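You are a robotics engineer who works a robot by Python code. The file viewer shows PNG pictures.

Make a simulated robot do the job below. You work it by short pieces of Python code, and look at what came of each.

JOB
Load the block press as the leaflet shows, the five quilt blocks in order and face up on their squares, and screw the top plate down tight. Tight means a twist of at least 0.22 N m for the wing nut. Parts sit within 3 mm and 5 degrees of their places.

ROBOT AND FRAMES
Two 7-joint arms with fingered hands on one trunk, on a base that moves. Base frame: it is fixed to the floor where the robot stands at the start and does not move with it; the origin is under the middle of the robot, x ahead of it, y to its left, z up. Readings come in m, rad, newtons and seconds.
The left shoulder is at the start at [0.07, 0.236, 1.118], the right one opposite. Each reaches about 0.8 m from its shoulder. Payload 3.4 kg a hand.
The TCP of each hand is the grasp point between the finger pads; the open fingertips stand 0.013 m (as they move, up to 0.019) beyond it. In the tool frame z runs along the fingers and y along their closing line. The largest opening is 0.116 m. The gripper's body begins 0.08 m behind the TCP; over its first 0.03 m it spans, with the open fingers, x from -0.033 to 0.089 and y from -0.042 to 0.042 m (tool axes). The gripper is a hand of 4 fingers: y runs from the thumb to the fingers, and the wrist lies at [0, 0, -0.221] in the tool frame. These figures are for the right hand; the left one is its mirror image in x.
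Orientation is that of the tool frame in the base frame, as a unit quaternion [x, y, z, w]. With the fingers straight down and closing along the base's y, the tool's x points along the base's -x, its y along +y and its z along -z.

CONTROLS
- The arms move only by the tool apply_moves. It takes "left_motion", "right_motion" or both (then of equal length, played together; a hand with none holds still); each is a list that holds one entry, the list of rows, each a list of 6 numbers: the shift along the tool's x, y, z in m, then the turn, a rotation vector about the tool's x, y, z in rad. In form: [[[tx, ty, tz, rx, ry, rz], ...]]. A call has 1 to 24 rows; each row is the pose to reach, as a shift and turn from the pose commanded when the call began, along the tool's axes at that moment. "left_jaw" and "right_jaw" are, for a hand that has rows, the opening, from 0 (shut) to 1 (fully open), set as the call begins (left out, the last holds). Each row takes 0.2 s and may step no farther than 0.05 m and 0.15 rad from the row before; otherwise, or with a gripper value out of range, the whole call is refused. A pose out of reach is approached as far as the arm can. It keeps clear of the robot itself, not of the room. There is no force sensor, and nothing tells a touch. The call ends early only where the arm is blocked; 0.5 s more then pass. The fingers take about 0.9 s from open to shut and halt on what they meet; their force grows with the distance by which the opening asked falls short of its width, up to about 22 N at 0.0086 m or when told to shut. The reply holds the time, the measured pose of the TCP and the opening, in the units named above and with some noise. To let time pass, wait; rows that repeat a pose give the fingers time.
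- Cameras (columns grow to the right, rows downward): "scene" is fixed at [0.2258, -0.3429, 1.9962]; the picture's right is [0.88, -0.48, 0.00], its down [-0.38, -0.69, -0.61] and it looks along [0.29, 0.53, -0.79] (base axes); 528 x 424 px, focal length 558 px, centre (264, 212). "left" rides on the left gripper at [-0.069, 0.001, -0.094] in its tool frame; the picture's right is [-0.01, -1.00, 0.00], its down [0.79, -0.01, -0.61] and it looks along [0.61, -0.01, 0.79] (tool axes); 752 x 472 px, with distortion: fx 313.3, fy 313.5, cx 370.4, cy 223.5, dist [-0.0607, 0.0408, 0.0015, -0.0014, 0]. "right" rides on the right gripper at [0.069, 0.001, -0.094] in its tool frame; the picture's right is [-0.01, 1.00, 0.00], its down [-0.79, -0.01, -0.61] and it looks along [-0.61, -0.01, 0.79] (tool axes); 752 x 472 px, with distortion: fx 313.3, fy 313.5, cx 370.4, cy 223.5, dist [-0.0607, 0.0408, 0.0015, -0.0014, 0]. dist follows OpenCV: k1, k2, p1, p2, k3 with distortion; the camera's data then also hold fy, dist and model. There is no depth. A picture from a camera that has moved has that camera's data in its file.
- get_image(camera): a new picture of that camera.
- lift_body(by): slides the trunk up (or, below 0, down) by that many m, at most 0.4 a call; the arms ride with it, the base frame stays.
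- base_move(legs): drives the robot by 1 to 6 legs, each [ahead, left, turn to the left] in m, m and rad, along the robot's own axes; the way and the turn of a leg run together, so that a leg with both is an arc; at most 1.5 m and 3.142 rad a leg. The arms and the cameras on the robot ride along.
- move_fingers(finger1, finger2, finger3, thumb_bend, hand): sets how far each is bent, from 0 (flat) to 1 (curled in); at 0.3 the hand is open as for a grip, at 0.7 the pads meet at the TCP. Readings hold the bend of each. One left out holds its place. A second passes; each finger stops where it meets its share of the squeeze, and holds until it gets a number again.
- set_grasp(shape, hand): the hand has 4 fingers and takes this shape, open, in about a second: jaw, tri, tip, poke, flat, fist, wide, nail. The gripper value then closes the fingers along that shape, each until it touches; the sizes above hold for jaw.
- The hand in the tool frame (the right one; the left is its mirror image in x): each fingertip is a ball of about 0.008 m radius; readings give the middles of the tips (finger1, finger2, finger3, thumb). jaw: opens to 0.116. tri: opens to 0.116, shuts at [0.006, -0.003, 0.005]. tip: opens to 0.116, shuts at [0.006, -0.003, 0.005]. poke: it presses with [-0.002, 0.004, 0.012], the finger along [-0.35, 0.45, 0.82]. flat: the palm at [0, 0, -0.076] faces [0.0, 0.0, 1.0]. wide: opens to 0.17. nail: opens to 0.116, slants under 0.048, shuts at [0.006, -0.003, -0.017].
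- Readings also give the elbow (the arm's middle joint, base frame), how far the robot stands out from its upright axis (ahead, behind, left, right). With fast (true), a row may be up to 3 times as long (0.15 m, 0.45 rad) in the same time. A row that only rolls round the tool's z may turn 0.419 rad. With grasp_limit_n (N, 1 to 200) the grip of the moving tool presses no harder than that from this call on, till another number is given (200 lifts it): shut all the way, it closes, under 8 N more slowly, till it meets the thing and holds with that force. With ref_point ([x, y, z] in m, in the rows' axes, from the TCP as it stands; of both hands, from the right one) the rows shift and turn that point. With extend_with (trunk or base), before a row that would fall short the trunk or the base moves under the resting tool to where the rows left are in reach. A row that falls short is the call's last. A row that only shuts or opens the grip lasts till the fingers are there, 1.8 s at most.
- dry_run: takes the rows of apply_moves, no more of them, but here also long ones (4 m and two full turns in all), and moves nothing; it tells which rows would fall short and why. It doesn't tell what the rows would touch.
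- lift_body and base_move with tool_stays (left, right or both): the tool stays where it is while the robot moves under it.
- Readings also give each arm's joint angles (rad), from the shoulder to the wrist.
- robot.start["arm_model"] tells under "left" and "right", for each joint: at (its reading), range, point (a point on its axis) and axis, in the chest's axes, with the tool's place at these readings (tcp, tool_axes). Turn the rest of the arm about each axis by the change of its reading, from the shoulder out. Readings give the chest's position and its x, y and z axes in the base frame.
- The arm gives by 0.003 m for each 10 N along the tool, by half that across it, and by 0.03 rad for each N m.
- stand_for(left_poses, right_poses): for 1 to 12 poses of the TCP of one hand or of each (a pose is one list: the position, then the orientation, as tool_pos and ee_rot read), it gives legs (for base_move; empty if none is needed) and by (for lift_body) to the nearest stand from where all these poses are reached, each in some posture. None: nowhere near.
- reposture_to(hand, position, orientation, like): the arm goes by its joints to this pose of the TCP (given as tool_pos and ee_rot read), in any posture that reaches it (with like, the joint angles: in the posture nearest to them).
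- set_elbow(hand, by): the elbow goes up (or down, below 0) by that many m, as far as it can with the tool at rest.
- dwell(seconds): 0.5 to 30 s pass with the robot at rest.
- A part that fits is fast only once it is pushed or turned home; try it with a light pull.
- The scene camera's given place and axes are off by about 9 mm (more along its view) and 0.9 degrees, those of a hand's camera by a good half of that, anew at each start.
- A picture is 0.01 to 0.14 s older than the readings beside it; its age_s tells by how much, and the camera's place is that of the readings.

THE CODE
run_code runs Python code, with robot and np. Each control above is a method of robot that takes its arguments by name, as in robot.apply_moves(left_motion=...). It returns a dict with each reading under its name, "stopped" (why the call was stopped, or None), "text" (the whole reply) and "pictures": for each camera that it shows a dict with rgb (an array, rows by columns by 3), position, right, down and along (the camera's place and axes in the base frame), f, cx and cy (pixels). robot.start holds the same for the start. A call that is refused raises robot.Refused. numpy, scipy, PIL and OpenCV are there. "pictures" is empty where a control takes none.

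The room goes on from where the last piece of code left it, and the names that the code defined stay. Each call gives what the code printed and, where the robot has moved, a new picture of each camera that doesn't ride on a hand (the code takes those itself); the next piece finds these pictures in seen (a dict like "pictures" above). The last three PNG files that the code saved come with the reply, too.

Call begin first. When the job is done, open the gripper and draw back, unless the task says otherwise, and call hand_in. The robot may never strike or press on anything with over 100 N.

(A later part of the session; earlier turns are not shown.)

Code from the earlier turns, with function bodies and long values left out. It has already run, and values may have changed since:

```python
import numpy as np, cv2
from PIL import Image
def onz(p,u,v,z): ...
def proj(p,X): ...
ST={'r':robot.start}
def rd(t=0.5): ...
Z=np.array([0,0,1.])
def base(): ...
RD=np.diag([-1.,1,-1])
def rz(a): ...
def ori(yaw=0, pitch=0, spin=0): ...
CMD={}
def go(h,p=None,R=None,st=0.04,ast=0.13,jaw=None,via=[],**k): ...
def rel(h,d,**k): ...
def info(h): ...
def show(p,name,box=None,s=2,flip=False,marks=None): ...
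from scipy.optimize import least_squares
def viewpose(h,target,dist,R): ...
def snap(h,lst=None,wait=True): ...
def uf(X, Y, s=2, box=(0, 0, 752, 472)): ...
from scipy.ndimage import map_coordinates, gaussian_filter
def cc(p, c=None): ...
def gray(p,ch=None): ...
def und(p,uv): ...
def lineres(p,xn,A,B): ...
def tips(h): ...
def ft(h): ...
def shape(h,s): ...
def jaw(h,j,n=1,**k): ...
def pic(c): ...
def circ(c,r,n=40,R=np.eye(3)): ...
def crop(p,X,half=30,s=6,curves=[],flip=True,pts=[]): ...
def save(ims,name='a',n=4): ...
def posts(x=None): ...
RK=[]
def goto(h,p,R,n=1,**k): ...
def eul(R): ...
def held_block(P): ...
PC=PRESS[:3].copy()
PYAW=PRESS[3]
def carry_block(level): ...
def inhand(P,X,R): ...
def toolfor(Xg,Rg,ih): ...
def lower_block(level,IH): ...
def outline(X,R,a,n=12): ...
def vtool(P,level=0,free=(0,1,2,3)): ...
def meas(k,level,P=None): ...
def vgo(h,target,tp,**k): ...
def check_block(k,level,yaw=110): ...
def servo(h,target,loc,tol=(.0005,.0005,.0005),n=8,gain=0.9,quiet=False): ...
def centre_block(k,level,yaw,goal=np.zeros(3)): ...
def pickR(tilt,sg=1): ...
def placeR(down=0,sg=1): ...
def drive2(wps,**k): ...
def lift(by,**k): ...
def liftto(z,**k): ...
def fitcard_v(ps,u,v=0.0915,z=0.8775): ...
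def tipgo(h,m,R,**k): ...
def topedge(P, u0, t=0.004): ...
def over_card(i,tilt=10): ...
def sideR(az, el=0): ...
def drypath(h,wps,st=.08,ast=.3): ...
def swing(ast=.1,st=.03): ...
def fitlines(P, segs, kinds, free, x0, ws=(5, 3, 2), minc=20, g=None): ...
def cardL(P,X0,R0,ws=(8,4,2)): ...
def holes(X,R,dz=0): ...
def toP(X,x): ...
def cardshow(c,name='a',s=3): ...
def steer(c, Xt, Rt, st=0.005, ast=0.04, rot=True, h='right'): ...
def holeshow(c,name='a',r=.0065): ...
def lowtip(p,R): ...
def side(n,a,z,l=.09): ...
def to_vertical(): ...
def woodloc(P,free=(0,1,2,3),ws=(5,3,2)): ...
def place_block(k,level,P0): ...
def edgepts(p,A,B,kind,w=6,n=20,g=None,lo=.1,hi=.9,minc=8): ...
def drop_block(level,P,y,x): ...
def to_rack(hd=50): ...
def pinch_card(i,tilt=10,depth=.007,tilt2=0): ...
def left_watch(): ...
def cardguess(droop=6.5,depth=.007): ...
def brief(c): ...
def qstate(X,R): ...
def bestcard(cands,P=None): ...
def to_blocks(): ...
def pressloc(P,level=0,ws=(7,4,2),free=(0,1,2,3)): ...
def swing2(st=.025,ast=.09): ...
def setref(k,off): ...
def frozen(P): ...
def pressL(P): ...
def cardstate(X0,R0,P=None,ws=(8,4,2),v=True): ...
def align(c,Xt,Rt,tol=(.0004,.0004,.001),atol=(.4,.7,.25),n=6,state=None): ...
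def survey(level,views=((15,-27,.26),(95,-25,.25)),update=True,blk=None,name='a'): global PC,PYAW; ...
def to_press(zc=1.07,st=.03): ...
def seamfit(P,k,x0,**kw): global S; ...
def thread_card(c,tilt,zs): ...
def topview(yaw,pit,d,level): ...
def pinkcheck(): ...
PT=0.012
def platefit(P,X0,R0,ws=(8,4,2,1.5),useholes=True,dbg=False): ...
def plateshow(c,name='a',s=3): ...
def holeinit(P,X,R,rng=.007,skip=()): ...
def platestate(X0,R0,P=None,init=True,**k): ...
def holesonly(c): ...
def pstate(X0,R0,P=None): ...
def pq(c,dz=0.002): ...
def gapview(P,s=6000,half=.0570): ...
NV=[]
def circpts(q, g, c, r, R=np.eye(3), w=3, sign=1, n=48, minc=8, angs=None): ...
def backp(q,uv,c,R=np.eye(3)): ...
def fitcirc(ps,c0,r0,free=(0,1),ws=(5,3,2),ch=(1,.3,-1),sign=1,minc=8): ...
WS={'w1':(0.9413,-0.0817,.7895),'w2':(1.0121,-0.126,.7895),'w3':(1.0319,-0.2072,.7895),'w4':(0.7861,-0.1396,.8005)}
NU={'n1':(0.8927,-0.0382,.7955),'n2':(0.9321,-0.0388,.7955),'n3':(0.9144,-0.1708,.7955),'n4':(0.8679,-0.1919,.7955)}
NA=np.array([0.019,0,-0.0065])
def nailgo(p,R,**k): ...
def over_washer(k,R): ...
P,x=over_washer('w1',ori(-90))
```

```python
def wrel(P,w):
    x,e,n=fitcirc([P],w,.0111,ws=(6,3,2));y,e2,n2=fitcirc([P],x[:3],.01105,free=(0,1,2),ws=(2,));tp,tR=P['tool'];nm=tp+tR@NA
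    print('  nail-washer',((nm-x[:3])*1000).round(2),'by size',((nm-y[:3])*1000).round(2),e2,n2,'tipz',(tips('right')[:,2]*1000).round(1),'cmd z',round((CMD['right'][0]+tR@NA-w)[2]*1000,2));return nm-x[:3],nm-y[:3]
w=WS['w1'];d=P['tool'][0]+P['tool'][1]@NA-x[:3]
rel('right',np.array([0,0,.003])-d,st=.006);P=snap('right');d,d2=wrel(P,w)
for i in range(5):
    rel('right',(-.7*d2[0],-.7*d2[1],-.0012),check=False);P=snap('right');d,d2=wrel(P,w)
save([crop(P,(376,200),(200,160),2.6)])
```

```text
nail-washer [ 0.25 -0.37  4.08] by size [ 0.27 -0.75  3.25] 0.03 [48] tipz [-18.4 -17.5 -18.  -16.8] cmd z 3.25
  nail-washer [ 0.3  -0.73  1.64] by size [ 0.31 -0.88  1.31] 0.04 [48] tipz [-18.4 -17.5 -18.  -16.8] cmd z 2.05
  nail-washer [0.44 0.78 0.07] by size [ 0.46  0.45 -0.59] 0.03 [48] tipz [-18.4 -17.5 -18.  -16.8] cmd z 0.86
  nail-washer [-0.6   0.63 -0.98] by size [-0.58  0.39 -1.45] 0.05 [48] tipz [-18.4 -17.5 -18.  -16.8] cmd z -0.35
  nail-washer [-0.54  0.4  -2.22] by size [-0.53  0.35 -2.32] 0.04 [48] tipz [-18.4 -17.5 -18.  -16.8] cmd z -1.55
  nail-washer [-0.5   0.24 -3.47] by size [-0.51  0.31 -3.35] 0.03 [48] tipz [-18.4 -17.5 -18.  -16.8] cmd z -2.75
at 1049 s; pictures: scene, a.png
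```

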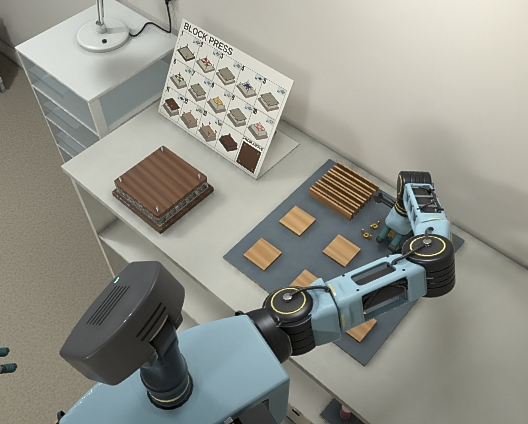

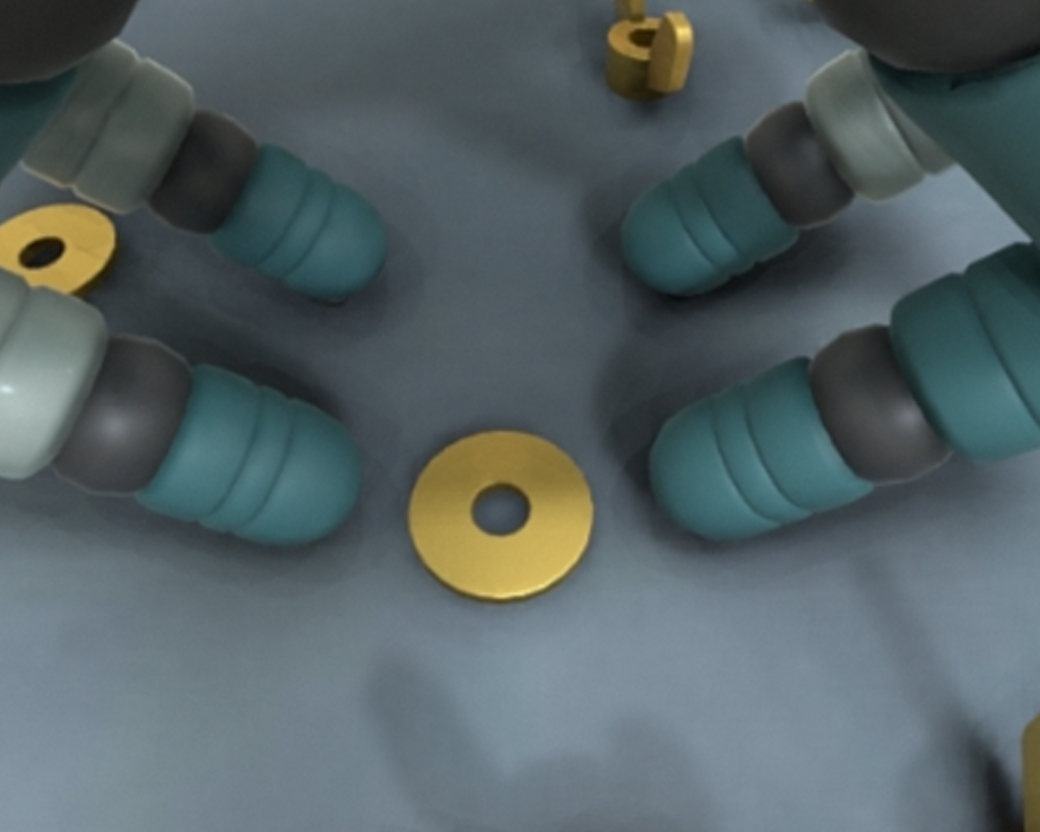

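```python
rel('right',(-.5*d2[0],-.5*d2[1],-.0007),check=False);P=snap('right');d,d2=wrel(P,w)
jaw('right',0.0,n=1,grasp_limit_n=5);rd();ft('right');P1=pic('right')
rel('right',(0,0,.024),st=.008,check=False);P2=snap('right');ft('right')
save([crop(p,(376,170),(120,110),3) for p in (P1,P2)])
```

```text
nail-washer [-0.47  0.09 -3.53] by size [-0.48  0.16 -3.4 ] 0.03 [48] tipz [-18.4 -17.5 -18.  -16.9] cmd z -3.44
nail gap 0.0061 bend [0.72, 0.76, 0.76, 0.48] [[18.3, 13.4, -18.2], [-19.3, 6.5, -17.7], [-19.0, -6.2, -17.9], [18.2, -13.6, -17.9]]
nail gap 0.0055 bend [0.72, 0.76, 0.76, 0.48] [[19.6, 12.8, -16.5], [-19.3, 6.5, -17.7], [-19.0, -6.2, -17.9], [17.9, -13.3, -17.2]]
at 1053 s; pictures: scene, a.png
```

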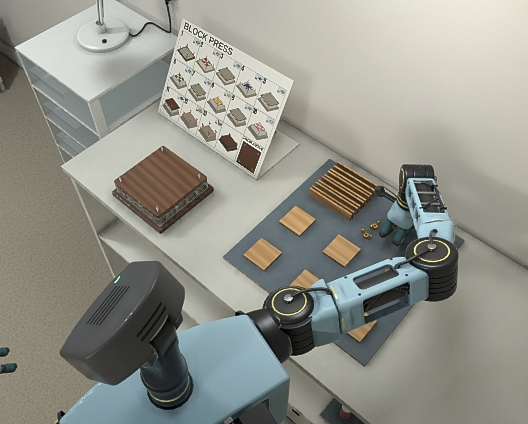

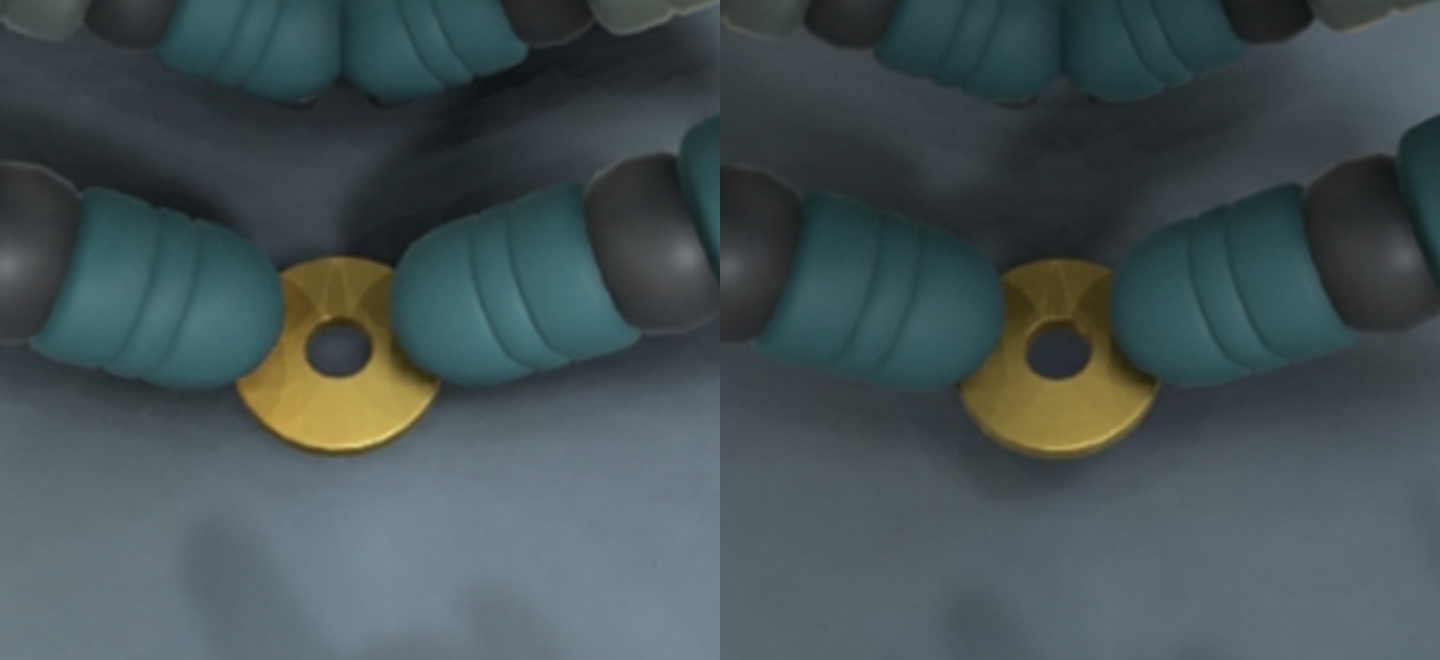

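```python
def held_washer(P):
    tp,tR=P['tool'];q=cc(P);g=gray(P,(1,.3,-1));Rw=tR@RD;c=tp+tR@[0.019,0,-.0095]
    for w in(5,3,2):
        a1=np.radians(np.r_[np.linspace(115,245,30),np.linspace(-25,25,10)]);o1=circpts(q,g,c,.0111,Rw,w=w,angs=a1);o2=circpts(q,g,c,.0034,Rw,w=w,sign=-1,n=32)
        def f(z):
            c2=c+z[:3];r1=(np.linalg.norm(backp(q,o1,c2,Rw)-c2,axis=1)-.0111)*1000;r2=(np.linalg.norm(backp(q,o2,c2,Rw)-c2,axis=1)-.0034-z[3])*1000
            return np.r_[r1,.5*r2,(tR.T@(c2-tp))[2:]*300+.0095*300]
        s=least_squares(f,np.zeros(4),loss='cauchy',f_scale=.2,x_scale=.001);c=c+s.x[:3]
    loc=tR.T@(c-tp);print('washer in hand',(loc*1000).round(2),'hole r',round(3.4+s.x[3]*1000,2),len(o1),len(o2));return loc
WH=held_washer(P2)
SST=(0.21,0.58,0)
def to_studs(R=None):
    p=CMD['right'][0];go('right',(p[0],p[1],0.90),None,st=.02);b=base();go('right',np.r_[b[:2],0.99]+rz(b[2])@[.40,-.26,0],ori(b[2]) if R is None else R,via=[((0.80,-0.02,0.95),ori(10))],st=.03)
    drive2([(0.16,b[1]+.05,0),(0.16,0.58,0),SST]);info('right');info('left')
to_studs();P=snap('right');WH=held_washer(P)
```

```text
washer in hand [18.77  0.47 -9.48] hole r 3.28 40 31
base [0.202 0.565 0.569]
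right pos [0.6084 0.3135 0.9878] err [0. 0. 0.] roterr [0. 0. 0.] gap 0.0056 q [1.518, 1.141, -1.157, 2.061, 1.73, -1.899, -0.632] elb [0.418 0.096 1.108] chest 1.104
left pos [0.4984 0.8822 1.0233] err [0. 0. 0.] roterr [0. 0. 0.] gap 0.1693 q [1.625, 1.546, -1.061, 2.351, 1.988, -1.957, -0.621] elb [0.3   1.079 1.119] chest 1.104
washer in hand [17.8   0.09 -7.23] hole r 3.78 35 22
at 1071 s; pictures: scene
```

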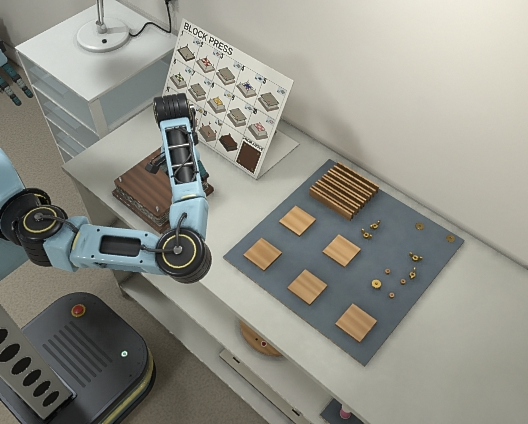

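```python
WH=np.array([0.0188,0.0004,-0.0095])
STUD=dict(zip(['bl','fl','fr','br'],[p+[0,0,.055] for p in posts(np.r_[PC,PYAW])]))
def left_on(k,d=0.25,el=18):
    p,R=viewpose('left',STUD[k]+[0,0,.003],d,ori(-90,52.3-el,180));p0=CMD['left'][0]
    via=[((p[0]-.08,p[1]+.1,1.0),ori(-60,15,180))] if np.linalg.norm(p-p0)>.25 else [(p0+[0,0,.03],None),(p+[0,0,.03],R)]
    go('left',p,R,via=via);info('left')
def hover(k,loc,R,h=.025):
    p=STUD[k]+[0,0,h]-R@loc;go('right',p+[0,0,.04],R,st=.03);goto('right',p,R,st=.015)
R=ori(PYAW);hover('br',WH,R);left_on('br');A=snap('left');B=pic('right')
def two(A,B,k,name='a',cA=[],cB=[],hA=(45,36),hB=(60,48)):
    s=STUD[k];cs=[circ(s,.003),circ(s-[0,0,.012],.0037)]
    save([crop(A,s+[0,0,.004],hA,8,cs+cA),crop(B,s+[0,0,.006],hB,6,cs+cB)],name)
two(A,B,'br');save([np.ascontiguousarray(A['rgb'][::-1,::-1]),np.ascontiguousarray(B['rgb'][::-1,::-1])],'b')
```

```text
left pos [0.7211 0.5225 0.8954] err [-0.0893 -2.3013 -1.5328] roterr [ 0.02  0.22 -0.21] gap 0.1693 q [1.26, 0.365, -1.215, 1.435, 1.585, -1.265, -2.19] elb [0.527 0.881 1.03 ] chest 1.103
at 1078 s; pictures: scene, a.png, b.png
```

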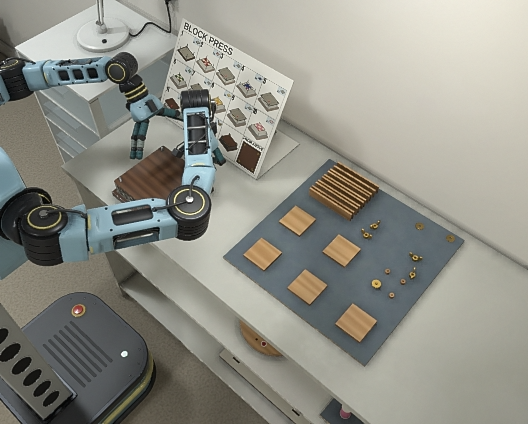

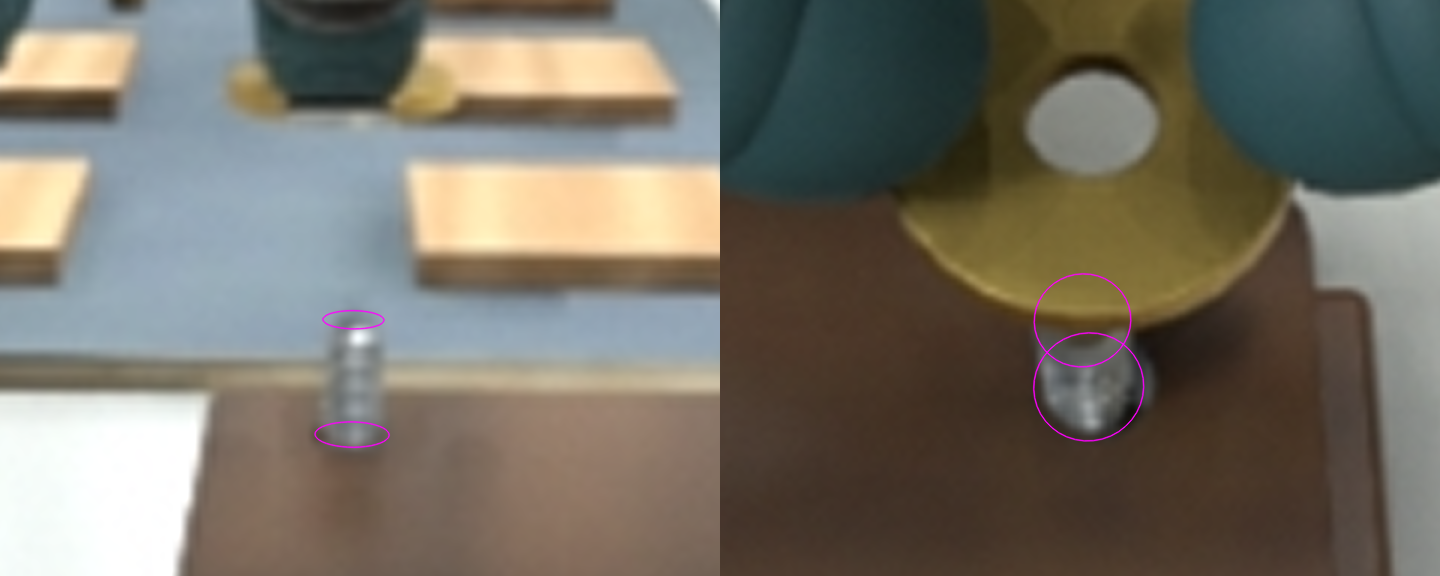

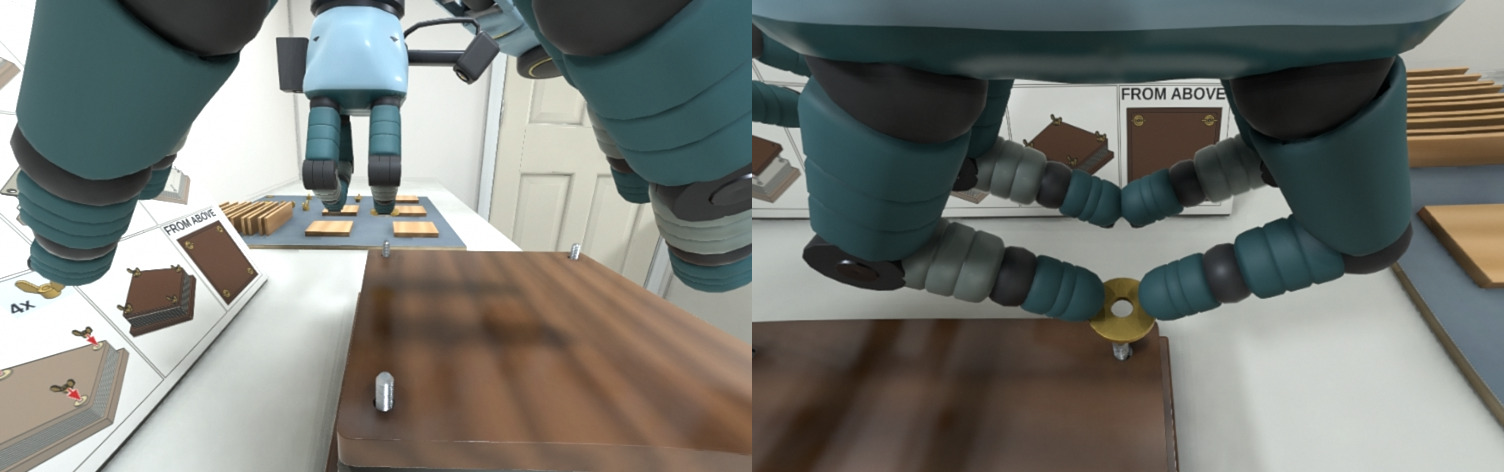

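```python
SG={'bl':(1,1),'fl':(-1,1),'fr':(-1,-1),'br':(1,-1)};PZ=0.043
def corner(P,k,ws=(5,3,2)):
    # the plate as seen in this picture: its two edges next to stud k, height from the readings
    su,sv=SG[k];x0=np.r_[PC,PYAW];cp=toP(cc(P)['position'],x0);segs=[]
    for n,l in((np.array([su,0,0.]),np.array([0,sv,0.])),(np.array([0,sv,0.]),np.array([su,0,0.]))):
        z=PZ if cp@n<0.09 else PZ-PT
        segs.append((n*.09+l*.083+Z*z,n*.09-l*.04+Z*z))
    q=cc(P);rgb=P['rgb'].astype(float);g=rgb[...,2]*.6+rgb[...,1]*.4
    gm=g.copy();teal=(rgb[...,1]-rgb[...,0]>12)&(rgb[...,2]-rgb[...,0]>12)
    x,e,n=fitlines(P,segs,['edge']*2,(0,1),x0,ws=ws,minc=8,g=g)
    return x[:3]+rz(x[3])@[su*.075,sv*.075,.055],e,n
SOFF={k:np.zeros(3) for k in SG}
def wloc(k,loc):
    def f(P):
        s,e,n=corner(P,k);tp,tR=P['tool'];f.info=(e,n,((s-STUD[k])*1000).round(2));return tp+tR@loc-(s+SOFF[k])
    return f
f=wloc('br',WH);print(f(B)*1000,f.info)
WB=WH+[0,0,.0024]
f=wloc('br',WB)
rel('right',np.array([0,0,.006])-f(B),st=.006);B,d=servo('right',(0,0,.0025),f,tol=(.0004,.0004,.0007),n=5,gain=.8);print(f.info)
A=pic('left');two(A,B,'br',hA=(30,24),hB=(40,32))
```

```text
[ 1.1236 -0.3218 24.2471] (0.18, [21, 7], array([ 0.07, -0.72, -0.  ]))
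servo 1 [ 0.14 -0.27 -0.22]
(0.08, [10, 9], array([ 0.39,  0.21, -0.  ]))
at 1082 s; pictures: scene, a.png
```

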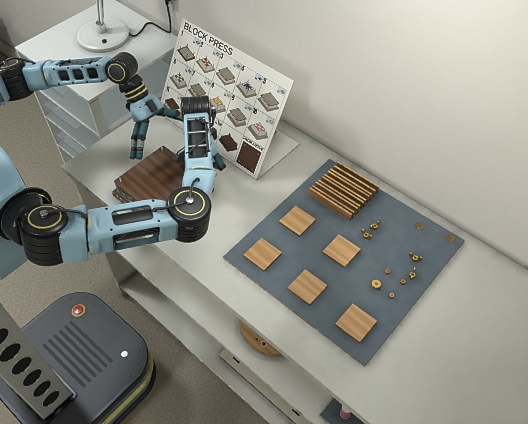

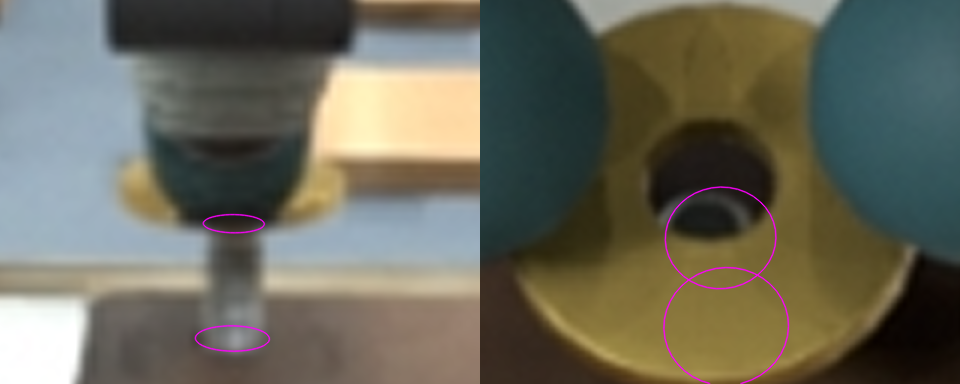

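```python
SOFF['br']=np.array([-.00044,.00067,0])
B,d=servo('right',(0,0,.0012),f,tol=(.0003,.0003,.0007),n=5,gain=.8)
rel('right',np.array([0,0,-.002])-d,check=False,st=.002);B=snap('right');print(f(B)*1000,f.info);ft('right')
A=pic('left');two(A,B,'br',hA=(30,24),hB=(40,32))
```

```text
servo 4 [ 0.5  -0.47  0.13]
[ 0.306  -0.0019 -1.4717] (0.27, [7, 7], array([-0.4 , -0.04, -0.  ]))
nail gap 0.0052 bend [0.72, 0.76, 0.76, 0.48] [[18.9, 12.5, -18.1], [-19.3, 6.5, -17.7], [-19.0, -6.2, -17.9], [18.6, -13.0, -17.6]]
at 1090 s; pictures: scene, a.png
```

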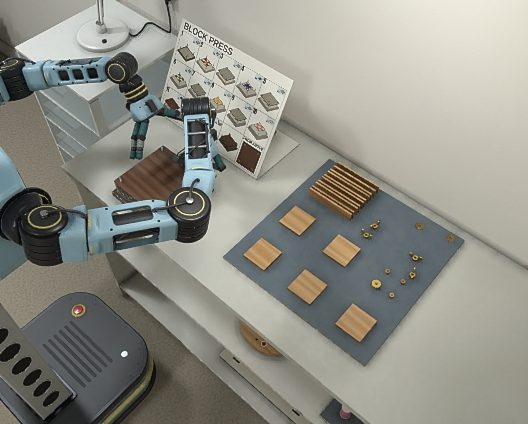

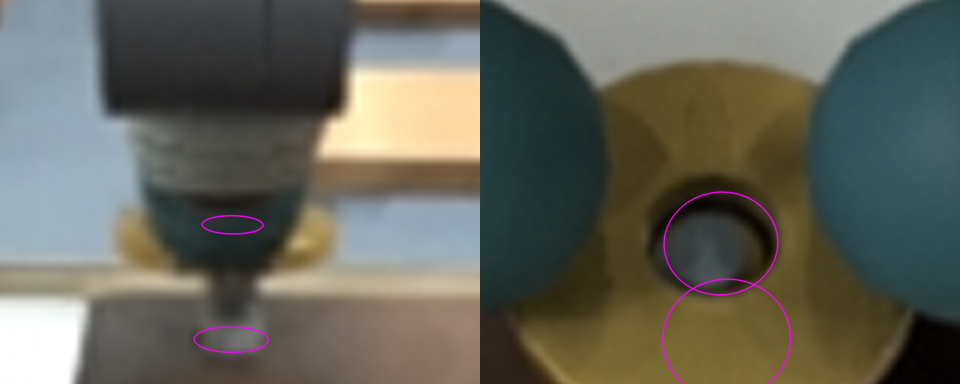

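```python
def finish_washer(k,f,B):
    d=f(B);rel('right',np.array([0,0,-.0075])-d*[.6,.6,1],check=False,st=.002);B1=snap('right');print(f(B1)*1000)
    jaw('right',0.22);rd();rel('right',(0,0,.045),st=.01);B=snap('right');A=pic('left')
    save([crop(A,STUD[k],(30,24),7),crop(B1,STUD[k],(42,33.6),5)[:336,:420],crop(B,STUD[k]-[0,0,.01],(42,34),5)[:336]])
def crop(p,X,half=30,s=6,curves=[],flip=True,pts=[],_c=crop):
    return _c(p,X,half,s,curves,flip,pts)
def save(ims,name='a',n=4):
    ims=list(ims);H=max(i.shape[0] for i in ims);ims=[np.pad(i,((0,H-i.shape[0]),(0,0),(0,0))) for i in ims]
    rows=[np.hstack(ims[i:i+n]) for i in range(0,len(ims),n)];Wd=max(r.shape[1] for r in rows)
    Image.fromarray(np.vstack([np.pad(r,((0,0),(0,Wd-r.shape[1]),(0,0))) for r in rows])).save(name+'.png')
finish_washer('br',f,B)
```

```text
[-0.4194  2.9654 -6.8324]
at 1095 s; pictures: scene, a.png
```

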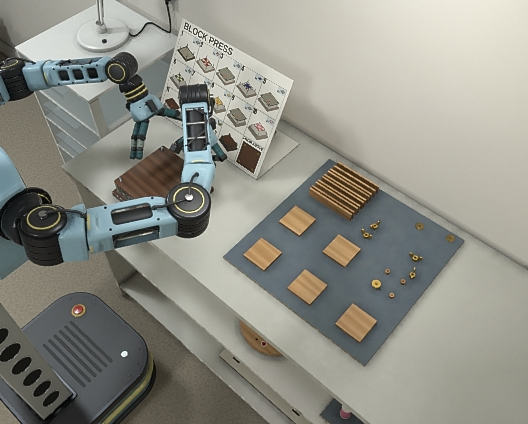

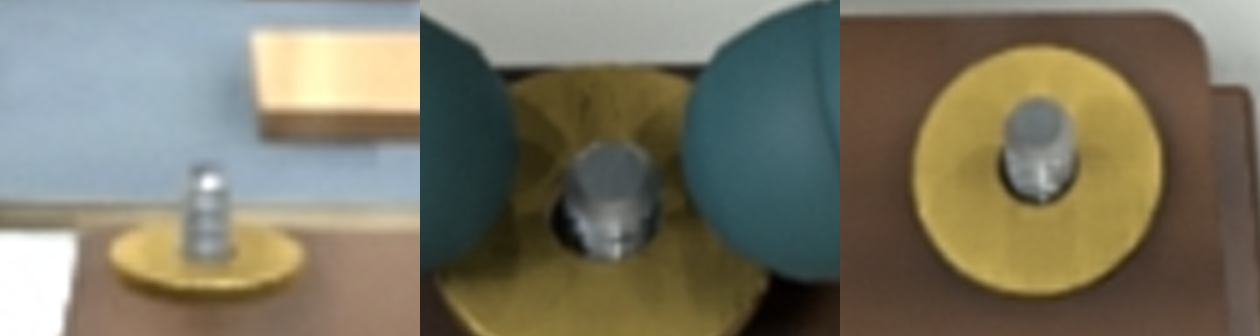

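```python
def park_left():
    p=CMD['left'][0];b=base();go('left',np.r_[b[:2],1.03]+rz(b[2])@[.30,.29,0],ori(b[2],0,180),via=[(p+[0,0,.06],None),((p[0]-.1,min(p[1]+.1,.78),1.03),ori(-50,10,180))])
def to_parts(stand):
    park_left();p=CMD['right'][0];b=base();go('right',np.r_[b[:2],0.99]+rz(b[2])@[.40,-.26,0],ori(b[2]),via=[((p[0],p[1],0.95),None)])
    drive2([(0.16,b[1],0),(0.16,stand[1],stand[2]),stand]);go('right',(0.82,stand[1]+.05,0.93),ori(0),via=[((0.72,stand[1]+.15,0.98),ori(40))]);info('right')
to_parts((0.235,-0.22,86))
for k,R in(('w2',ori(0)),('w2',ori(0,4)),('w3',ori(0)),('w3',ori(0,4)),('w3',ori(0,8))):
    print(k,drypath('right',[(WS[k]+[0,0,.08]-R@NA,R),(WS[k]-[0,0,.004]-R@NA,R)]))
```

```text
STOPPED: stopped in leg 2: the robot was blocked (the scanner: something stands in an arm's way); the commanded pose is now the measured one
base [ 0.156 -0.183 -0.405]
right hand would fall short: row 11, 12, 13, 14, 15, 16, 17 (row 11: joint 2 at its end (1 is at the shoulder); short by 0.039 m and 0.07 rad; no clear posture reaches the last pose from here; it does with the base 0.2 m ahead and 0.0 to the left; with extend_with the robot looks for a place from which the rows are in reach)
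right fingertips at the last pose, as now bent (base frame): [[0.804, 0.133, 0.949], [0.84, 0.146, 0.949], [0.853, 0.109, 0.949], [0.818, 0.095, 0.948]]
Traceback (most recent call last):
  File "code122", line 7, in <module>
    to_parts((0.235,-0.22,86))
    ~~~~~~~~^^^^^^^^^^^^^^^^^^
  File "code122", line 6, in to_parts
    drive2([(0.16,b[1],0),(0.16,stand[1],stand[2]),stand]);go('right',(0.82,stand[1]+.05,0.93),ori(0),via=[((0.72,stand[1]+.15,0.98),ori(40))]);info('right')
                                                           ~~^^^^^^^^^^^^^^^^^^^^^^^^^^^^^^^^^^^^^^^^^^^^^^^^^^^^^^^^^^^^^^^^^^^^^^^^^^^^^^^^^^
  File "code6", line 42, in go
    return play(h,ps,jaw,**k)
  File "code11", line 8, in play
    if 'every row is in reach' not in t: print(t); raise RuntimeError('dry run refuses')
                                                   ^^^^^^^^^^^^^^^^^^^^^^^^^^^^^^^^^^^^^
RuntimeError: dry run refuses
at 1111 s; pictures: scene
```

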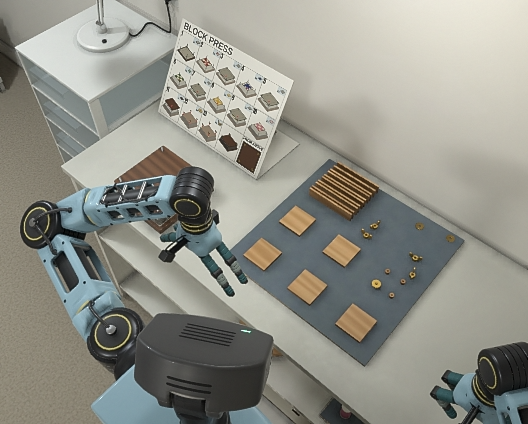

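```python
info('right');print(ST['r']['stands out'])
drive2([(0.16,0.05,86),(0.235,-0.22,86)]);info('right')
```

```text
right pos [ 0.5561 -0.4508  0.9908] err [0. 0. 0.] roterr [0. 0. 0.] gap 0.0251 q [1.538, 1.166, -1.178, 2.068, 1.74, -1.892, -0.642] elb [ 0.362 -0.663  1.114] chest 1.106
[0.449, 0.263, 0.571, 0.547]
base [ 0.232 -0.213 85.653]
right pos [0.5292 0.1654 0.9906] err [0. 0. 0.] roterr [0. 0. 0.] gap 0.0251 q [1.538, 1.164, -1.18, 2.065, 1.74, -1.892, -0.644] elb [ 0.728 -0.051  1.115] chest 1.107
at 1118 s; pictures: scene
```

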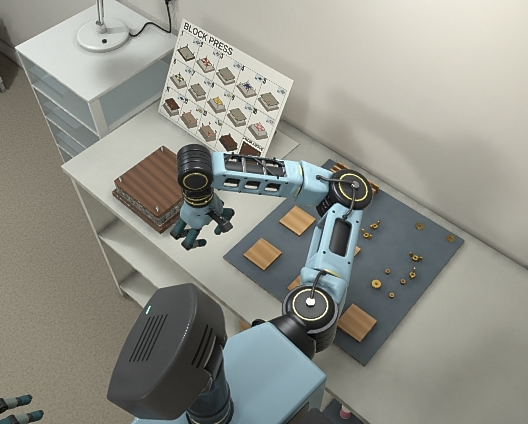

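```python
def to_parts(stand):
    park_left();p=CMD['right'][0];b=base();go('right',np.r_[b[:2],0.99]+rz(b[2])@[.40,-.26,0],ori(b[2]),via=[((p[0],p[1],0.95),None)])
    drive2([(0.16,b[1],0),(0.16,0.06,stand[2]),stand]);to_mat()
def to_mat(): go('right',(0.88,-0.10,0.92),ori(0),via=[((0.75,0.03,0.97),ori(40))]);info('right')
to_mat()
for k,R in(('w2',ori(0)),('w2',ori(0,4)),('w3',ori(0)),('w3',ori(0,4)),('w3',ori(0,8))):
    print(k,drypath('right',[(WS[k]+[0,0,.08]-R@NA,R),(WS[k]-[0,0,.004]-R@NA,R)]))
```

```text
right pos [ 0.882  -0.1031  0.9179] err [ 2.0341 -3.0906 -2.1   ] roterr [ 0.25  0.07 -0.08] gap 0.0251 q [1.47, 2.292, -1.449, 1.766, 1.646, -1.599, -0.597] elb [ 0.684 -0.336  1.128] chest 1.11
w2 every row is in reach (5)
w2 every row is in reach (5)
w3 right hand would fall short: row 5 (row 5: the arm is stretched; short by 0.022 m and 0.0 rad; the last pose is in reach with the trunk moved by -0.05 m; with extend_with the robot looks for a place from which the rows are in reach) (5)
w3 every row is in reach (5)
w3 every row is in reach (5)
at 1121 s; pictures: scene
```

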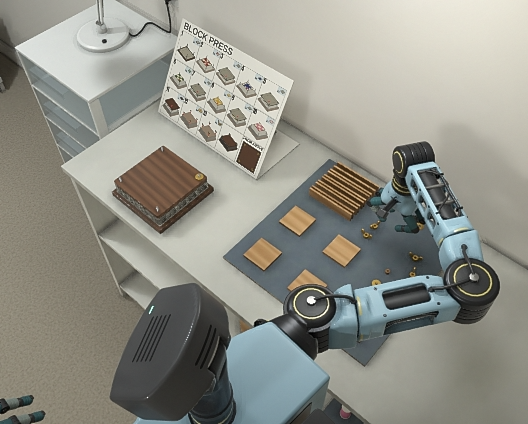

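```python
NA=np.array([-0.019,0,-0.0065])
P,x=over_washer('w3',ori(0));save([crop(P,(376,260),(130,110),2.6,[circ(x[:3],.0111)])])
```

```text
washer [ 1.032  -0.207   0.7895  0.0111] 0.05 [48] nail mid - washer [ 1.1338 -1.1681 17.1025]
nail gap 0.033 bend [0.63, 0.62, 0.63, 0.48] [[19.4, 23.6, -17.0], [-19.0, 24.1, -17.0], [-19.0, -23.3, -17.2], [18.4, -23.6, -17.0]]
right pos [ 1.0145 -0.208   0.8001] err [ 1.0888 -1.5874 -0.9   ] roterr [ 0.11 -0.02 -0.08] gap 0.033 q [1.656, 2.028, -1.915, 0.878, 1.717, -1.339, -1.237] elb [ 0.723 -0.28   1.09 ] chest 1.104
at 1127 s; pictures: scene, a.png
```

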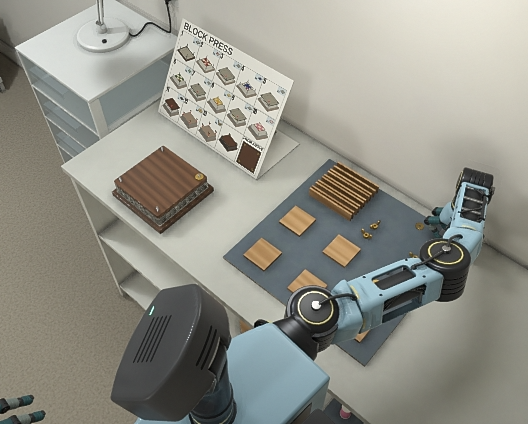

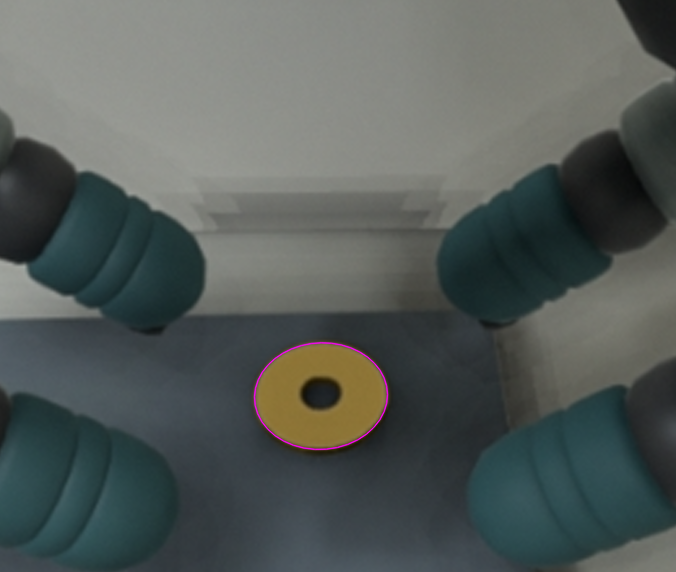

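```python
def take_washer(k,P,x,zc=-.0034,press=.0005):
    w=WS[k];d=P['tool'][0]+P['tool'][1]@NA-x[:3]
    rel('right',np.array([0,0,.001])-d,st=.006);P=snap('right');d,d2=wrel(P,w)
    for i in range(4):
        m=(d+d2)/2
        if i and np.abs(m[:2]).max()<.0006 and abs(m[2]+.001)<.001: break
        rel('right',.8*(np.array([0,0,-.001])-m),check=False);P=snap('right');d,d2=wrel(P,w)
    m=(d+d2)/2;rel('right',(-.6*m[0],-.6*m[1],zc-press-m[2]),check=False);P=snap('right');d,d2=wrel(P,w)
    m=(d+d2)/2
    if m[2]>zc+.0004: rel('right',(-.5*m[0],-.5*m[1],zc-press-m[2]),check=False);P=snap('right');d,d2=wrel(P,w)
    jaw('right',0.0,n=1,grasp_limit_n=5);rd();ft('right');P1=pic('right')
    rel('right',(0,0,.024),st=.008,check=False);P2=snap('right');ft('right')
    save([crop(p,p['tool'][0]+p['tool'][1]@NA,(70,60),4) for p in (P1,P2)]);return P2
def held_washer(P):
    tp,tR=P['tool'];q=cc(P);g=gray(P,(1,.3,-1));Rw=tR@RD;c=tp+tR@[NA[0],0,-.0095]
    for w in(5,3,2):
        a1=np.radians(np.r_[np.linspace(115,245,30),np.linspace(-25,25,10)]);o1=circpts(q,g,c,.0111,Rw,w=w,angs=a1)
        def f(z):
            c2=c+tR@np.r_[z,0];return (np.linalg.norm(backp(q,o1,c2,Rw)-c2,axis=1)-.0111)*1000
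        s=least_squares(f,np.zeros(2),loss='cauchy',f_scale=.2,x_scale=.001);c=c+tR@np.r_[s.x,0]
    loc=tR.T@(c-tp);print('washer in hand',(loc*1000).round(2),len(o1),np.median(np.abs(s.fun)).round(2));return loc
P2=take_washer('w3',P,x);WH=held_washer(P2)
```

```text
nail-washer [1.22 1.04 0.78] by size [1.62 1.05 0.32] 0.02 [48] tipz [-17.  -17.  -17.2 -17. ] cmd z 1.9
  nail-washer [-0.62 -0.71  0.23] by size [ 0.19 -0.67 -0.66] 0.02 [48] tipz [-17.  -17.  -17.2 -17. ] cmd z 0.65
  nail-washer [-0.94  0.54 -0.11] by size [ 0.35  0.58 -1.52] 0.02 [48] tipz [-17.  -17.  -17.2 -17. ] cmd z 0.03
  nail-washer [-0.22  0.58 -2.71] by size [ 0.66  0.6  -3.65] 0.02 [48] tipz [-17.  -17.  -17.2 -16.9] cmd z -3.04
nail gap 0.0023 bend [0.75, 0.72, 0.72, 0.54] [[19.1, 8.1, -17.2], [-18.6, 14.3, -18.2], [-18.5, -12.7, -17.8], [18.7, -4.9, -17.4]]
nail gap 0.0014 bend [0.76, 0.72, 0.72, 0.55] [[18.6, 6.1, -17.9], [-18.9, 11.9, -16.6], [-18.9, -13.5, -16.7], [18.9, -5.9, -18.1]]
washer in hand [-16.56   0.25  -9.5 ] 40 0.1
at 1135 s; pictures: scene, a.png
```

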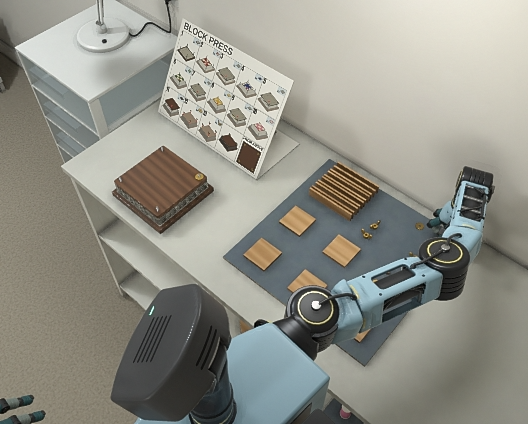

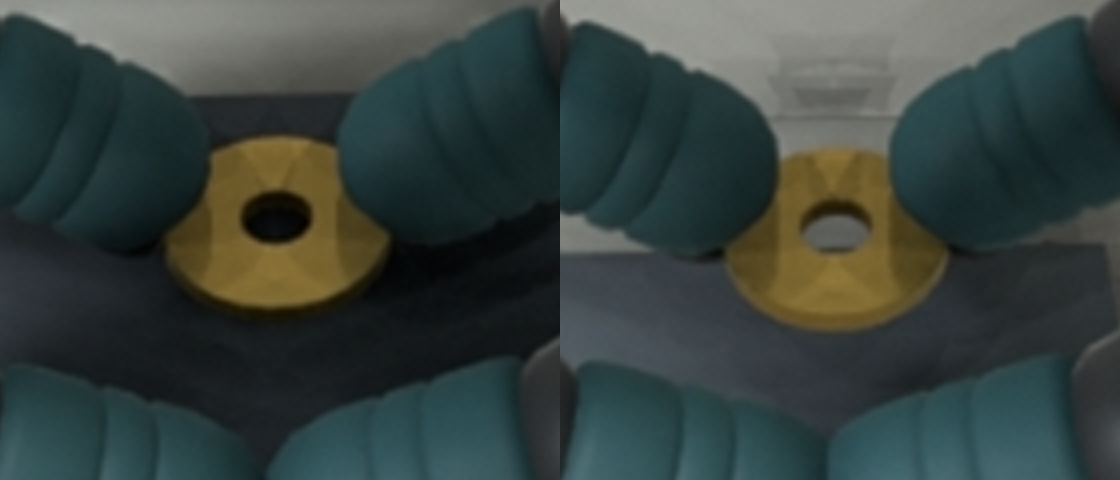

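```python
def to_studs():
    p=CMD['right'][0];go('right',(min(p[0],0.98),p[1],0.90),None,st=.02);b=base();go('right',np.r_[b[:2],0.99]+rz(b[2])@[.40,-.26,0],ori(b[2]),via=[((0.80,-0.02,0.95),ori(10))],st=.03)
    drive2([(0.16,0.08,0),(0.16,0.58,0),SST]);ft('right')
def corner(P,k,ws=(5,3,2)):
    su,sv=SG[k];x=np.r_[PC,PYAW];q=cc(P);cp=toP(q['position'],x);segs=[]
    for n,l in((np.array([su,0,0.]),np.array([0,sv,0.])),(np.array([0,sv,0.]),np.array([su,0,0.]))):
        z=PZ if cp@n<0.09 else PZ-PT
        segs.append((n*.09+l*.083+Z*z,n*.09-l*.05+Z*z))
    rgb=cv2.GaussianBlur(P['rgb'],(5,5),0).astype(float);g=gray(P,(0,.4,.6));sm=rgb.sum(2)+20
    bad=((rgb[...,1]-rgb[...,0])/sm>.035)&((rgb[...,2]-rgb[...,0])/sm>.035)|(((rgb[...,1]-rgb[...,2])/sm>.15)&((rgb[...,0]-rgb[...,1])/sm<.1))
    bad=cv2.dilate(bad.astype(np.uint8),np.ones((9,9)));Rr=rz(PYAW);x0=x.copy()
    for w in ws:
        obs=[]
        for A_,B_ in segs:
            uv=edgepts(q,x[:3]+Rr@A_,x[:3]+Rr@B_,'edge',w=w,g=g,n=60,lo=0,hi=1,minc=7)
            if len(uv): uv=uv[bad[np.clip(uv[:,1].round().astype(int),0,471),np.clip(uv[:,0].round().astype(int),0,751)]==0]
            obs.append(und(q,uv))
        def f(z): return np.concatenate([lineres(q,o,np.r_[z,x[2]]+Rr@A_,np.r_[z,x[2]]+Rr@B_) for o,(A_,B_) in zip(obs,segs)]+[(z-x0[:2])/.002])
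        s=least_squares(f,x[:2],loss='cauchy',f_scale=.4,x_scale=.001);x[:2]=s.x
    return x[:3]+Rr@[su*.075,sv*.075,.055],round(float(np.median(np.abs(s.fun))),2),[len(o) for o in obs]
def approach(k,loc,R=None,h=.003,hA=(30,24),hB=(40,32)):
    R=ori(PYAW) if R is None else R
    hover(k,loc,R,.02);left_on(k);f=wloc(k,loc);B=snap('right')
    rel('right',np.array([0,0,h+.003])-f(B),st=.006);B,d=servo('right',(0,0,h),f,tol=(.0005,.0005,.0008),n=4,gain=.8);print('d',(d*1000).round(2),f.info)
    A=pic('left');two(A,B,k,hA=hA,hB=hB);return f,A,B,d
for k in SOFF: SOFF[k]=np.array([-.0004,.0006,0])
to_studs();WB=np.array([-0.0185,0.00025,-0.0066]);f,A,B,d=approach('bl',WB)
```

```text
base [ 0.221  0.581 -0.863]
nail gap 0.0011 bend [0.76, 0.72, 0.72, 0.55] [[18.6, 6.1, -17.9], [-18.9, 11.9, -16.6], [-19.5, -12.1, -17.0], [18.9, -5.9, -18.1]]
left pos [0.7239 0.6761 0.8931] err [ 1.2596  1.3099 -3.8328] roterr [ 0.    0.12 -0.01] gap 0.1693 q [1.279, 0.857, -1.269, 1.688, 1.812, -1.237, -2.381] elb [0.491 1.001 1.056] chest 1.103
servo 3 [-0.2  -1.2   0.05]
d [0.2  1.2  2.95] (0.06, [16, 12], array([-0.08, -0.56, -0.  ]))
at 1164 s; pictures: scene, a.png
```

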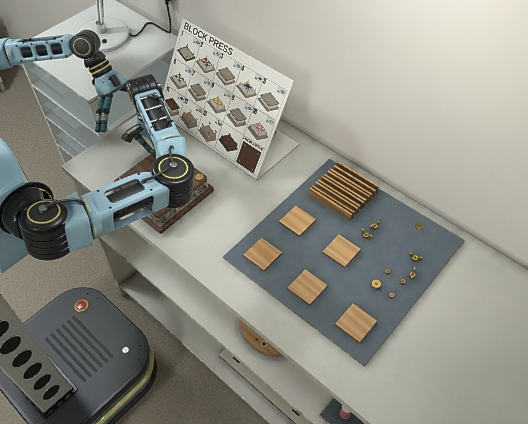

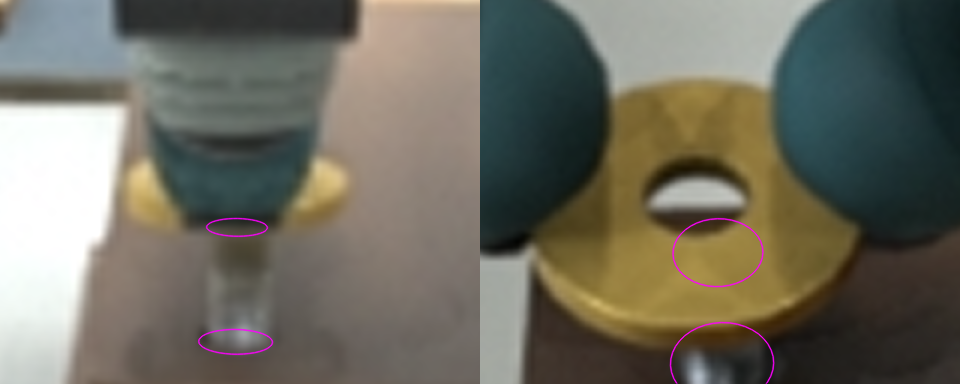

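```python
def enter(k,f,h0=.0015,h1=-.002):
    B,d=servo('right',(0,0,h0),f,tol=(.00035,.00035,.0008),n=7,gain=.6)
    rel('right',np.array([0,0,h1])-d,check=False,st=.002);B=snap('right');print(f(B)*1000,f.info);ft('right')
    A=pic('left');two(A,B,k,hA=(30,24),hB=(40,32));return B
SOFF['bl']+=[-.0001,-.0001,0];B=enter('bl',f)
```

```text
servo 6 [-0.69 -1.57 -0.82]
[-0.2585 -1.6195 -1.9547] (0.13, [16, 19], array([ 0.52,  0.59, -0.  ]))
nail gap 0.0011 bend [0.76, 0.72, 0.72, 0.55] [[18.6, 6.1, -17.9], [-18.9, 11.9, -16.6], [-19.5, -12.1, -17.0], [18.9, -5.9, -18.1]]
at 1172 s; pictures: scene, a.png
```

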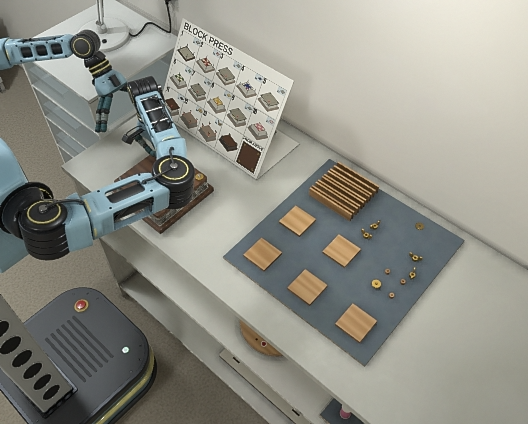

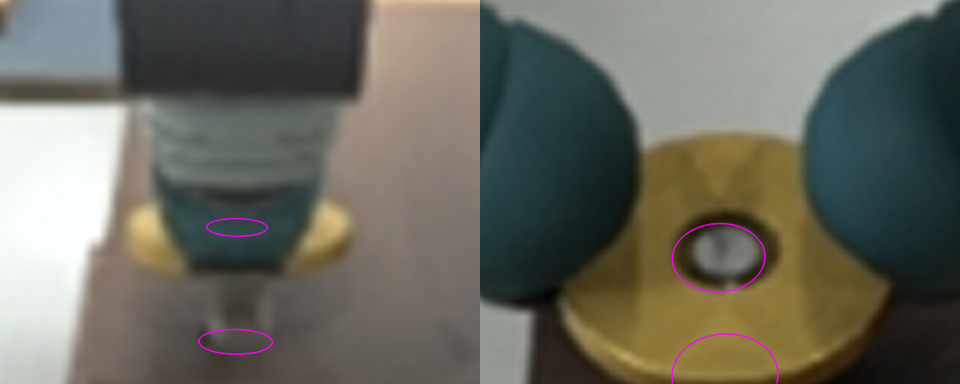

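```python
def finish_washer(k,dz=-.005):
    rel('right',(0,0,dz),check=False,st=.002);B1=snap('right')
    jaw('right',0.22);rd();rel('right',(0,0,.045),st=.01);B=snap('right');A=pic('left')
    save([crop(A,STUD[k],(30,24),6),crop(B1,STUD[k],(42,36),4),crop(B,STUD[k]-[0,0,.01],(42,36),4)])
finish_washer('bl')
# how does the arm follow small steps here?
f=wloc('bl',WB);d0=f(snap('right'));L=[]
for s in[.0005]*5+[-.0005]*5+[.0002]*4:
    rel('right',(0,s,0),check=False);d1=f(snap('right'));L.append(np.r_[s,d1-d0]*1000);d0=d1
print(np.array(L).round(2).T)
```

```text
[[ 0.5   0.5   0.5   0.5   0.5  -0.5  -0.5  -0.5  -0.5  -0.5   0.2   0.2
   0.2   0.2 ]
 [ 0.74 -1.08 -0.28 -0.01 -0.09 -0.   -0.03  0.8   0.   -0.83  0.32  0.
  -0.51 -0.14]
 [ 0.24  0.11  0.89 -0.05  0.87 -0.06  0.   -1.34  0.12 -0.78  0.09 -0.03
   0.8   0.08]
 [ 1.17  0.51 -0.74  0.05  0.16 -0.    0.   -1.31  0.   -0.14  0.5   0.
   0.86 -0.04]]
at 1191 s; pictures: scene, a.png
```

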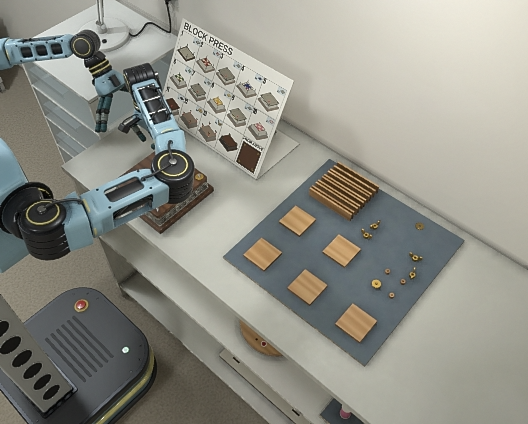

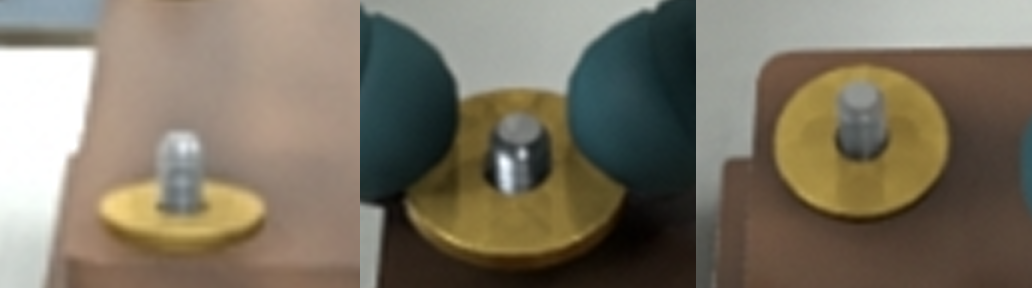

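```python
to_parts((0.23,-0.18,84));P,x=over_washer('w2',ori(0));P2=take_washer('w2',P,x);WH=held_washer(P2)
```

```text
base [ 0.219 -0.177 82.502]
right pos [ 0.8812 -0.0967  0.9194] err [ 1.1646  3.2918 -0.6   ] roterr [ 0.07 -0.25 -0.08] gap 0.0253 q [1.442, 2.279, -1.449, 1.737, 1.655, -1.578, -0.663] elb [ 0.669 -0.323  1.134] chest 1.113
washer [ 1.014  -0.1244  0.7895  0.0111] 0.04 [48] nail mid - washer [ 1.3067 -0.2226 18.6551]
nail gap 0.0335 bend [0.62, 0.62, 0.62, 0.48] [[19.0, 23.4, -16.0], [-19.3, 24.5, -16.9], [-18.1, -24.3, -16.7], [18.4, -24.7, -17.1]]
right pos [ 0.9968 -0.1252  0.8016] err [ 2.5015 -0.3542  0.6   ] roterr [ 0.11 -0.02 -0.08] gap 0.0335 q [1.499, 1.899, -1.892, 0.967, 1.82, -1.265, -1.101] elb [ 0.725 -0.231  1.106] chest 1.113
  nail-washer [0.97 0.01 0.21] by size [ 1.64  0.03 -0.54] 0.02 [48] tipz [-16.  -16.9 -16.7 -17.1] cmd z 0.34
  nail-washer [ 0.58 -0.87 -0.01] by size [ 1.06 -0.85 -0.54] 0.02 [48] tipz [-16.  -16.9 -16.7 -17.1] cmd z -0.33
  nail-washer [-0.5  -0.28  0.62] by size [ 0.55 -0.24 -0.55] 0.02 [48] tipz [-16.  -16.9 -16.7 -17.1] cmd z -0.9
  nail-washer [ 0.29 -0.3  -1.1 ] by size [ 0.59 -0.29 -1.43] 0.02 [48] tipz [-16.  -16.9 -16.7 -17.1] cmd z -1.71
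  nail-washer [-0.57  0.49 -3.02] by size [ 0.07  0.51 -3.71] 0.02 [48] tipz [-16.  -16.9 -16.7 -17.1] cmd z -4.37
nail gap 0.0036 bend [0.75, 0.72, 0.71, 0.54] [[19.3, 8.8, -18.3], [-19.1, 12.7, -17.6], [-19.9, -14.5, -18.0], [19.1, -6.7, -16.8]]
nail gap 0.0008 bend [0.76, 0.72, 0.72, 0.55] [[18.7, 7.2, -18.0], [-18.4, 12.5, -16.9], [-18.7, -14.2, -17.2], [19.2, -6.1, -17.7]]
washer in hand [-17.03  -0.58  -9.5 ] 31 0.08
at 1224 s; pictures: scene, a.png
```

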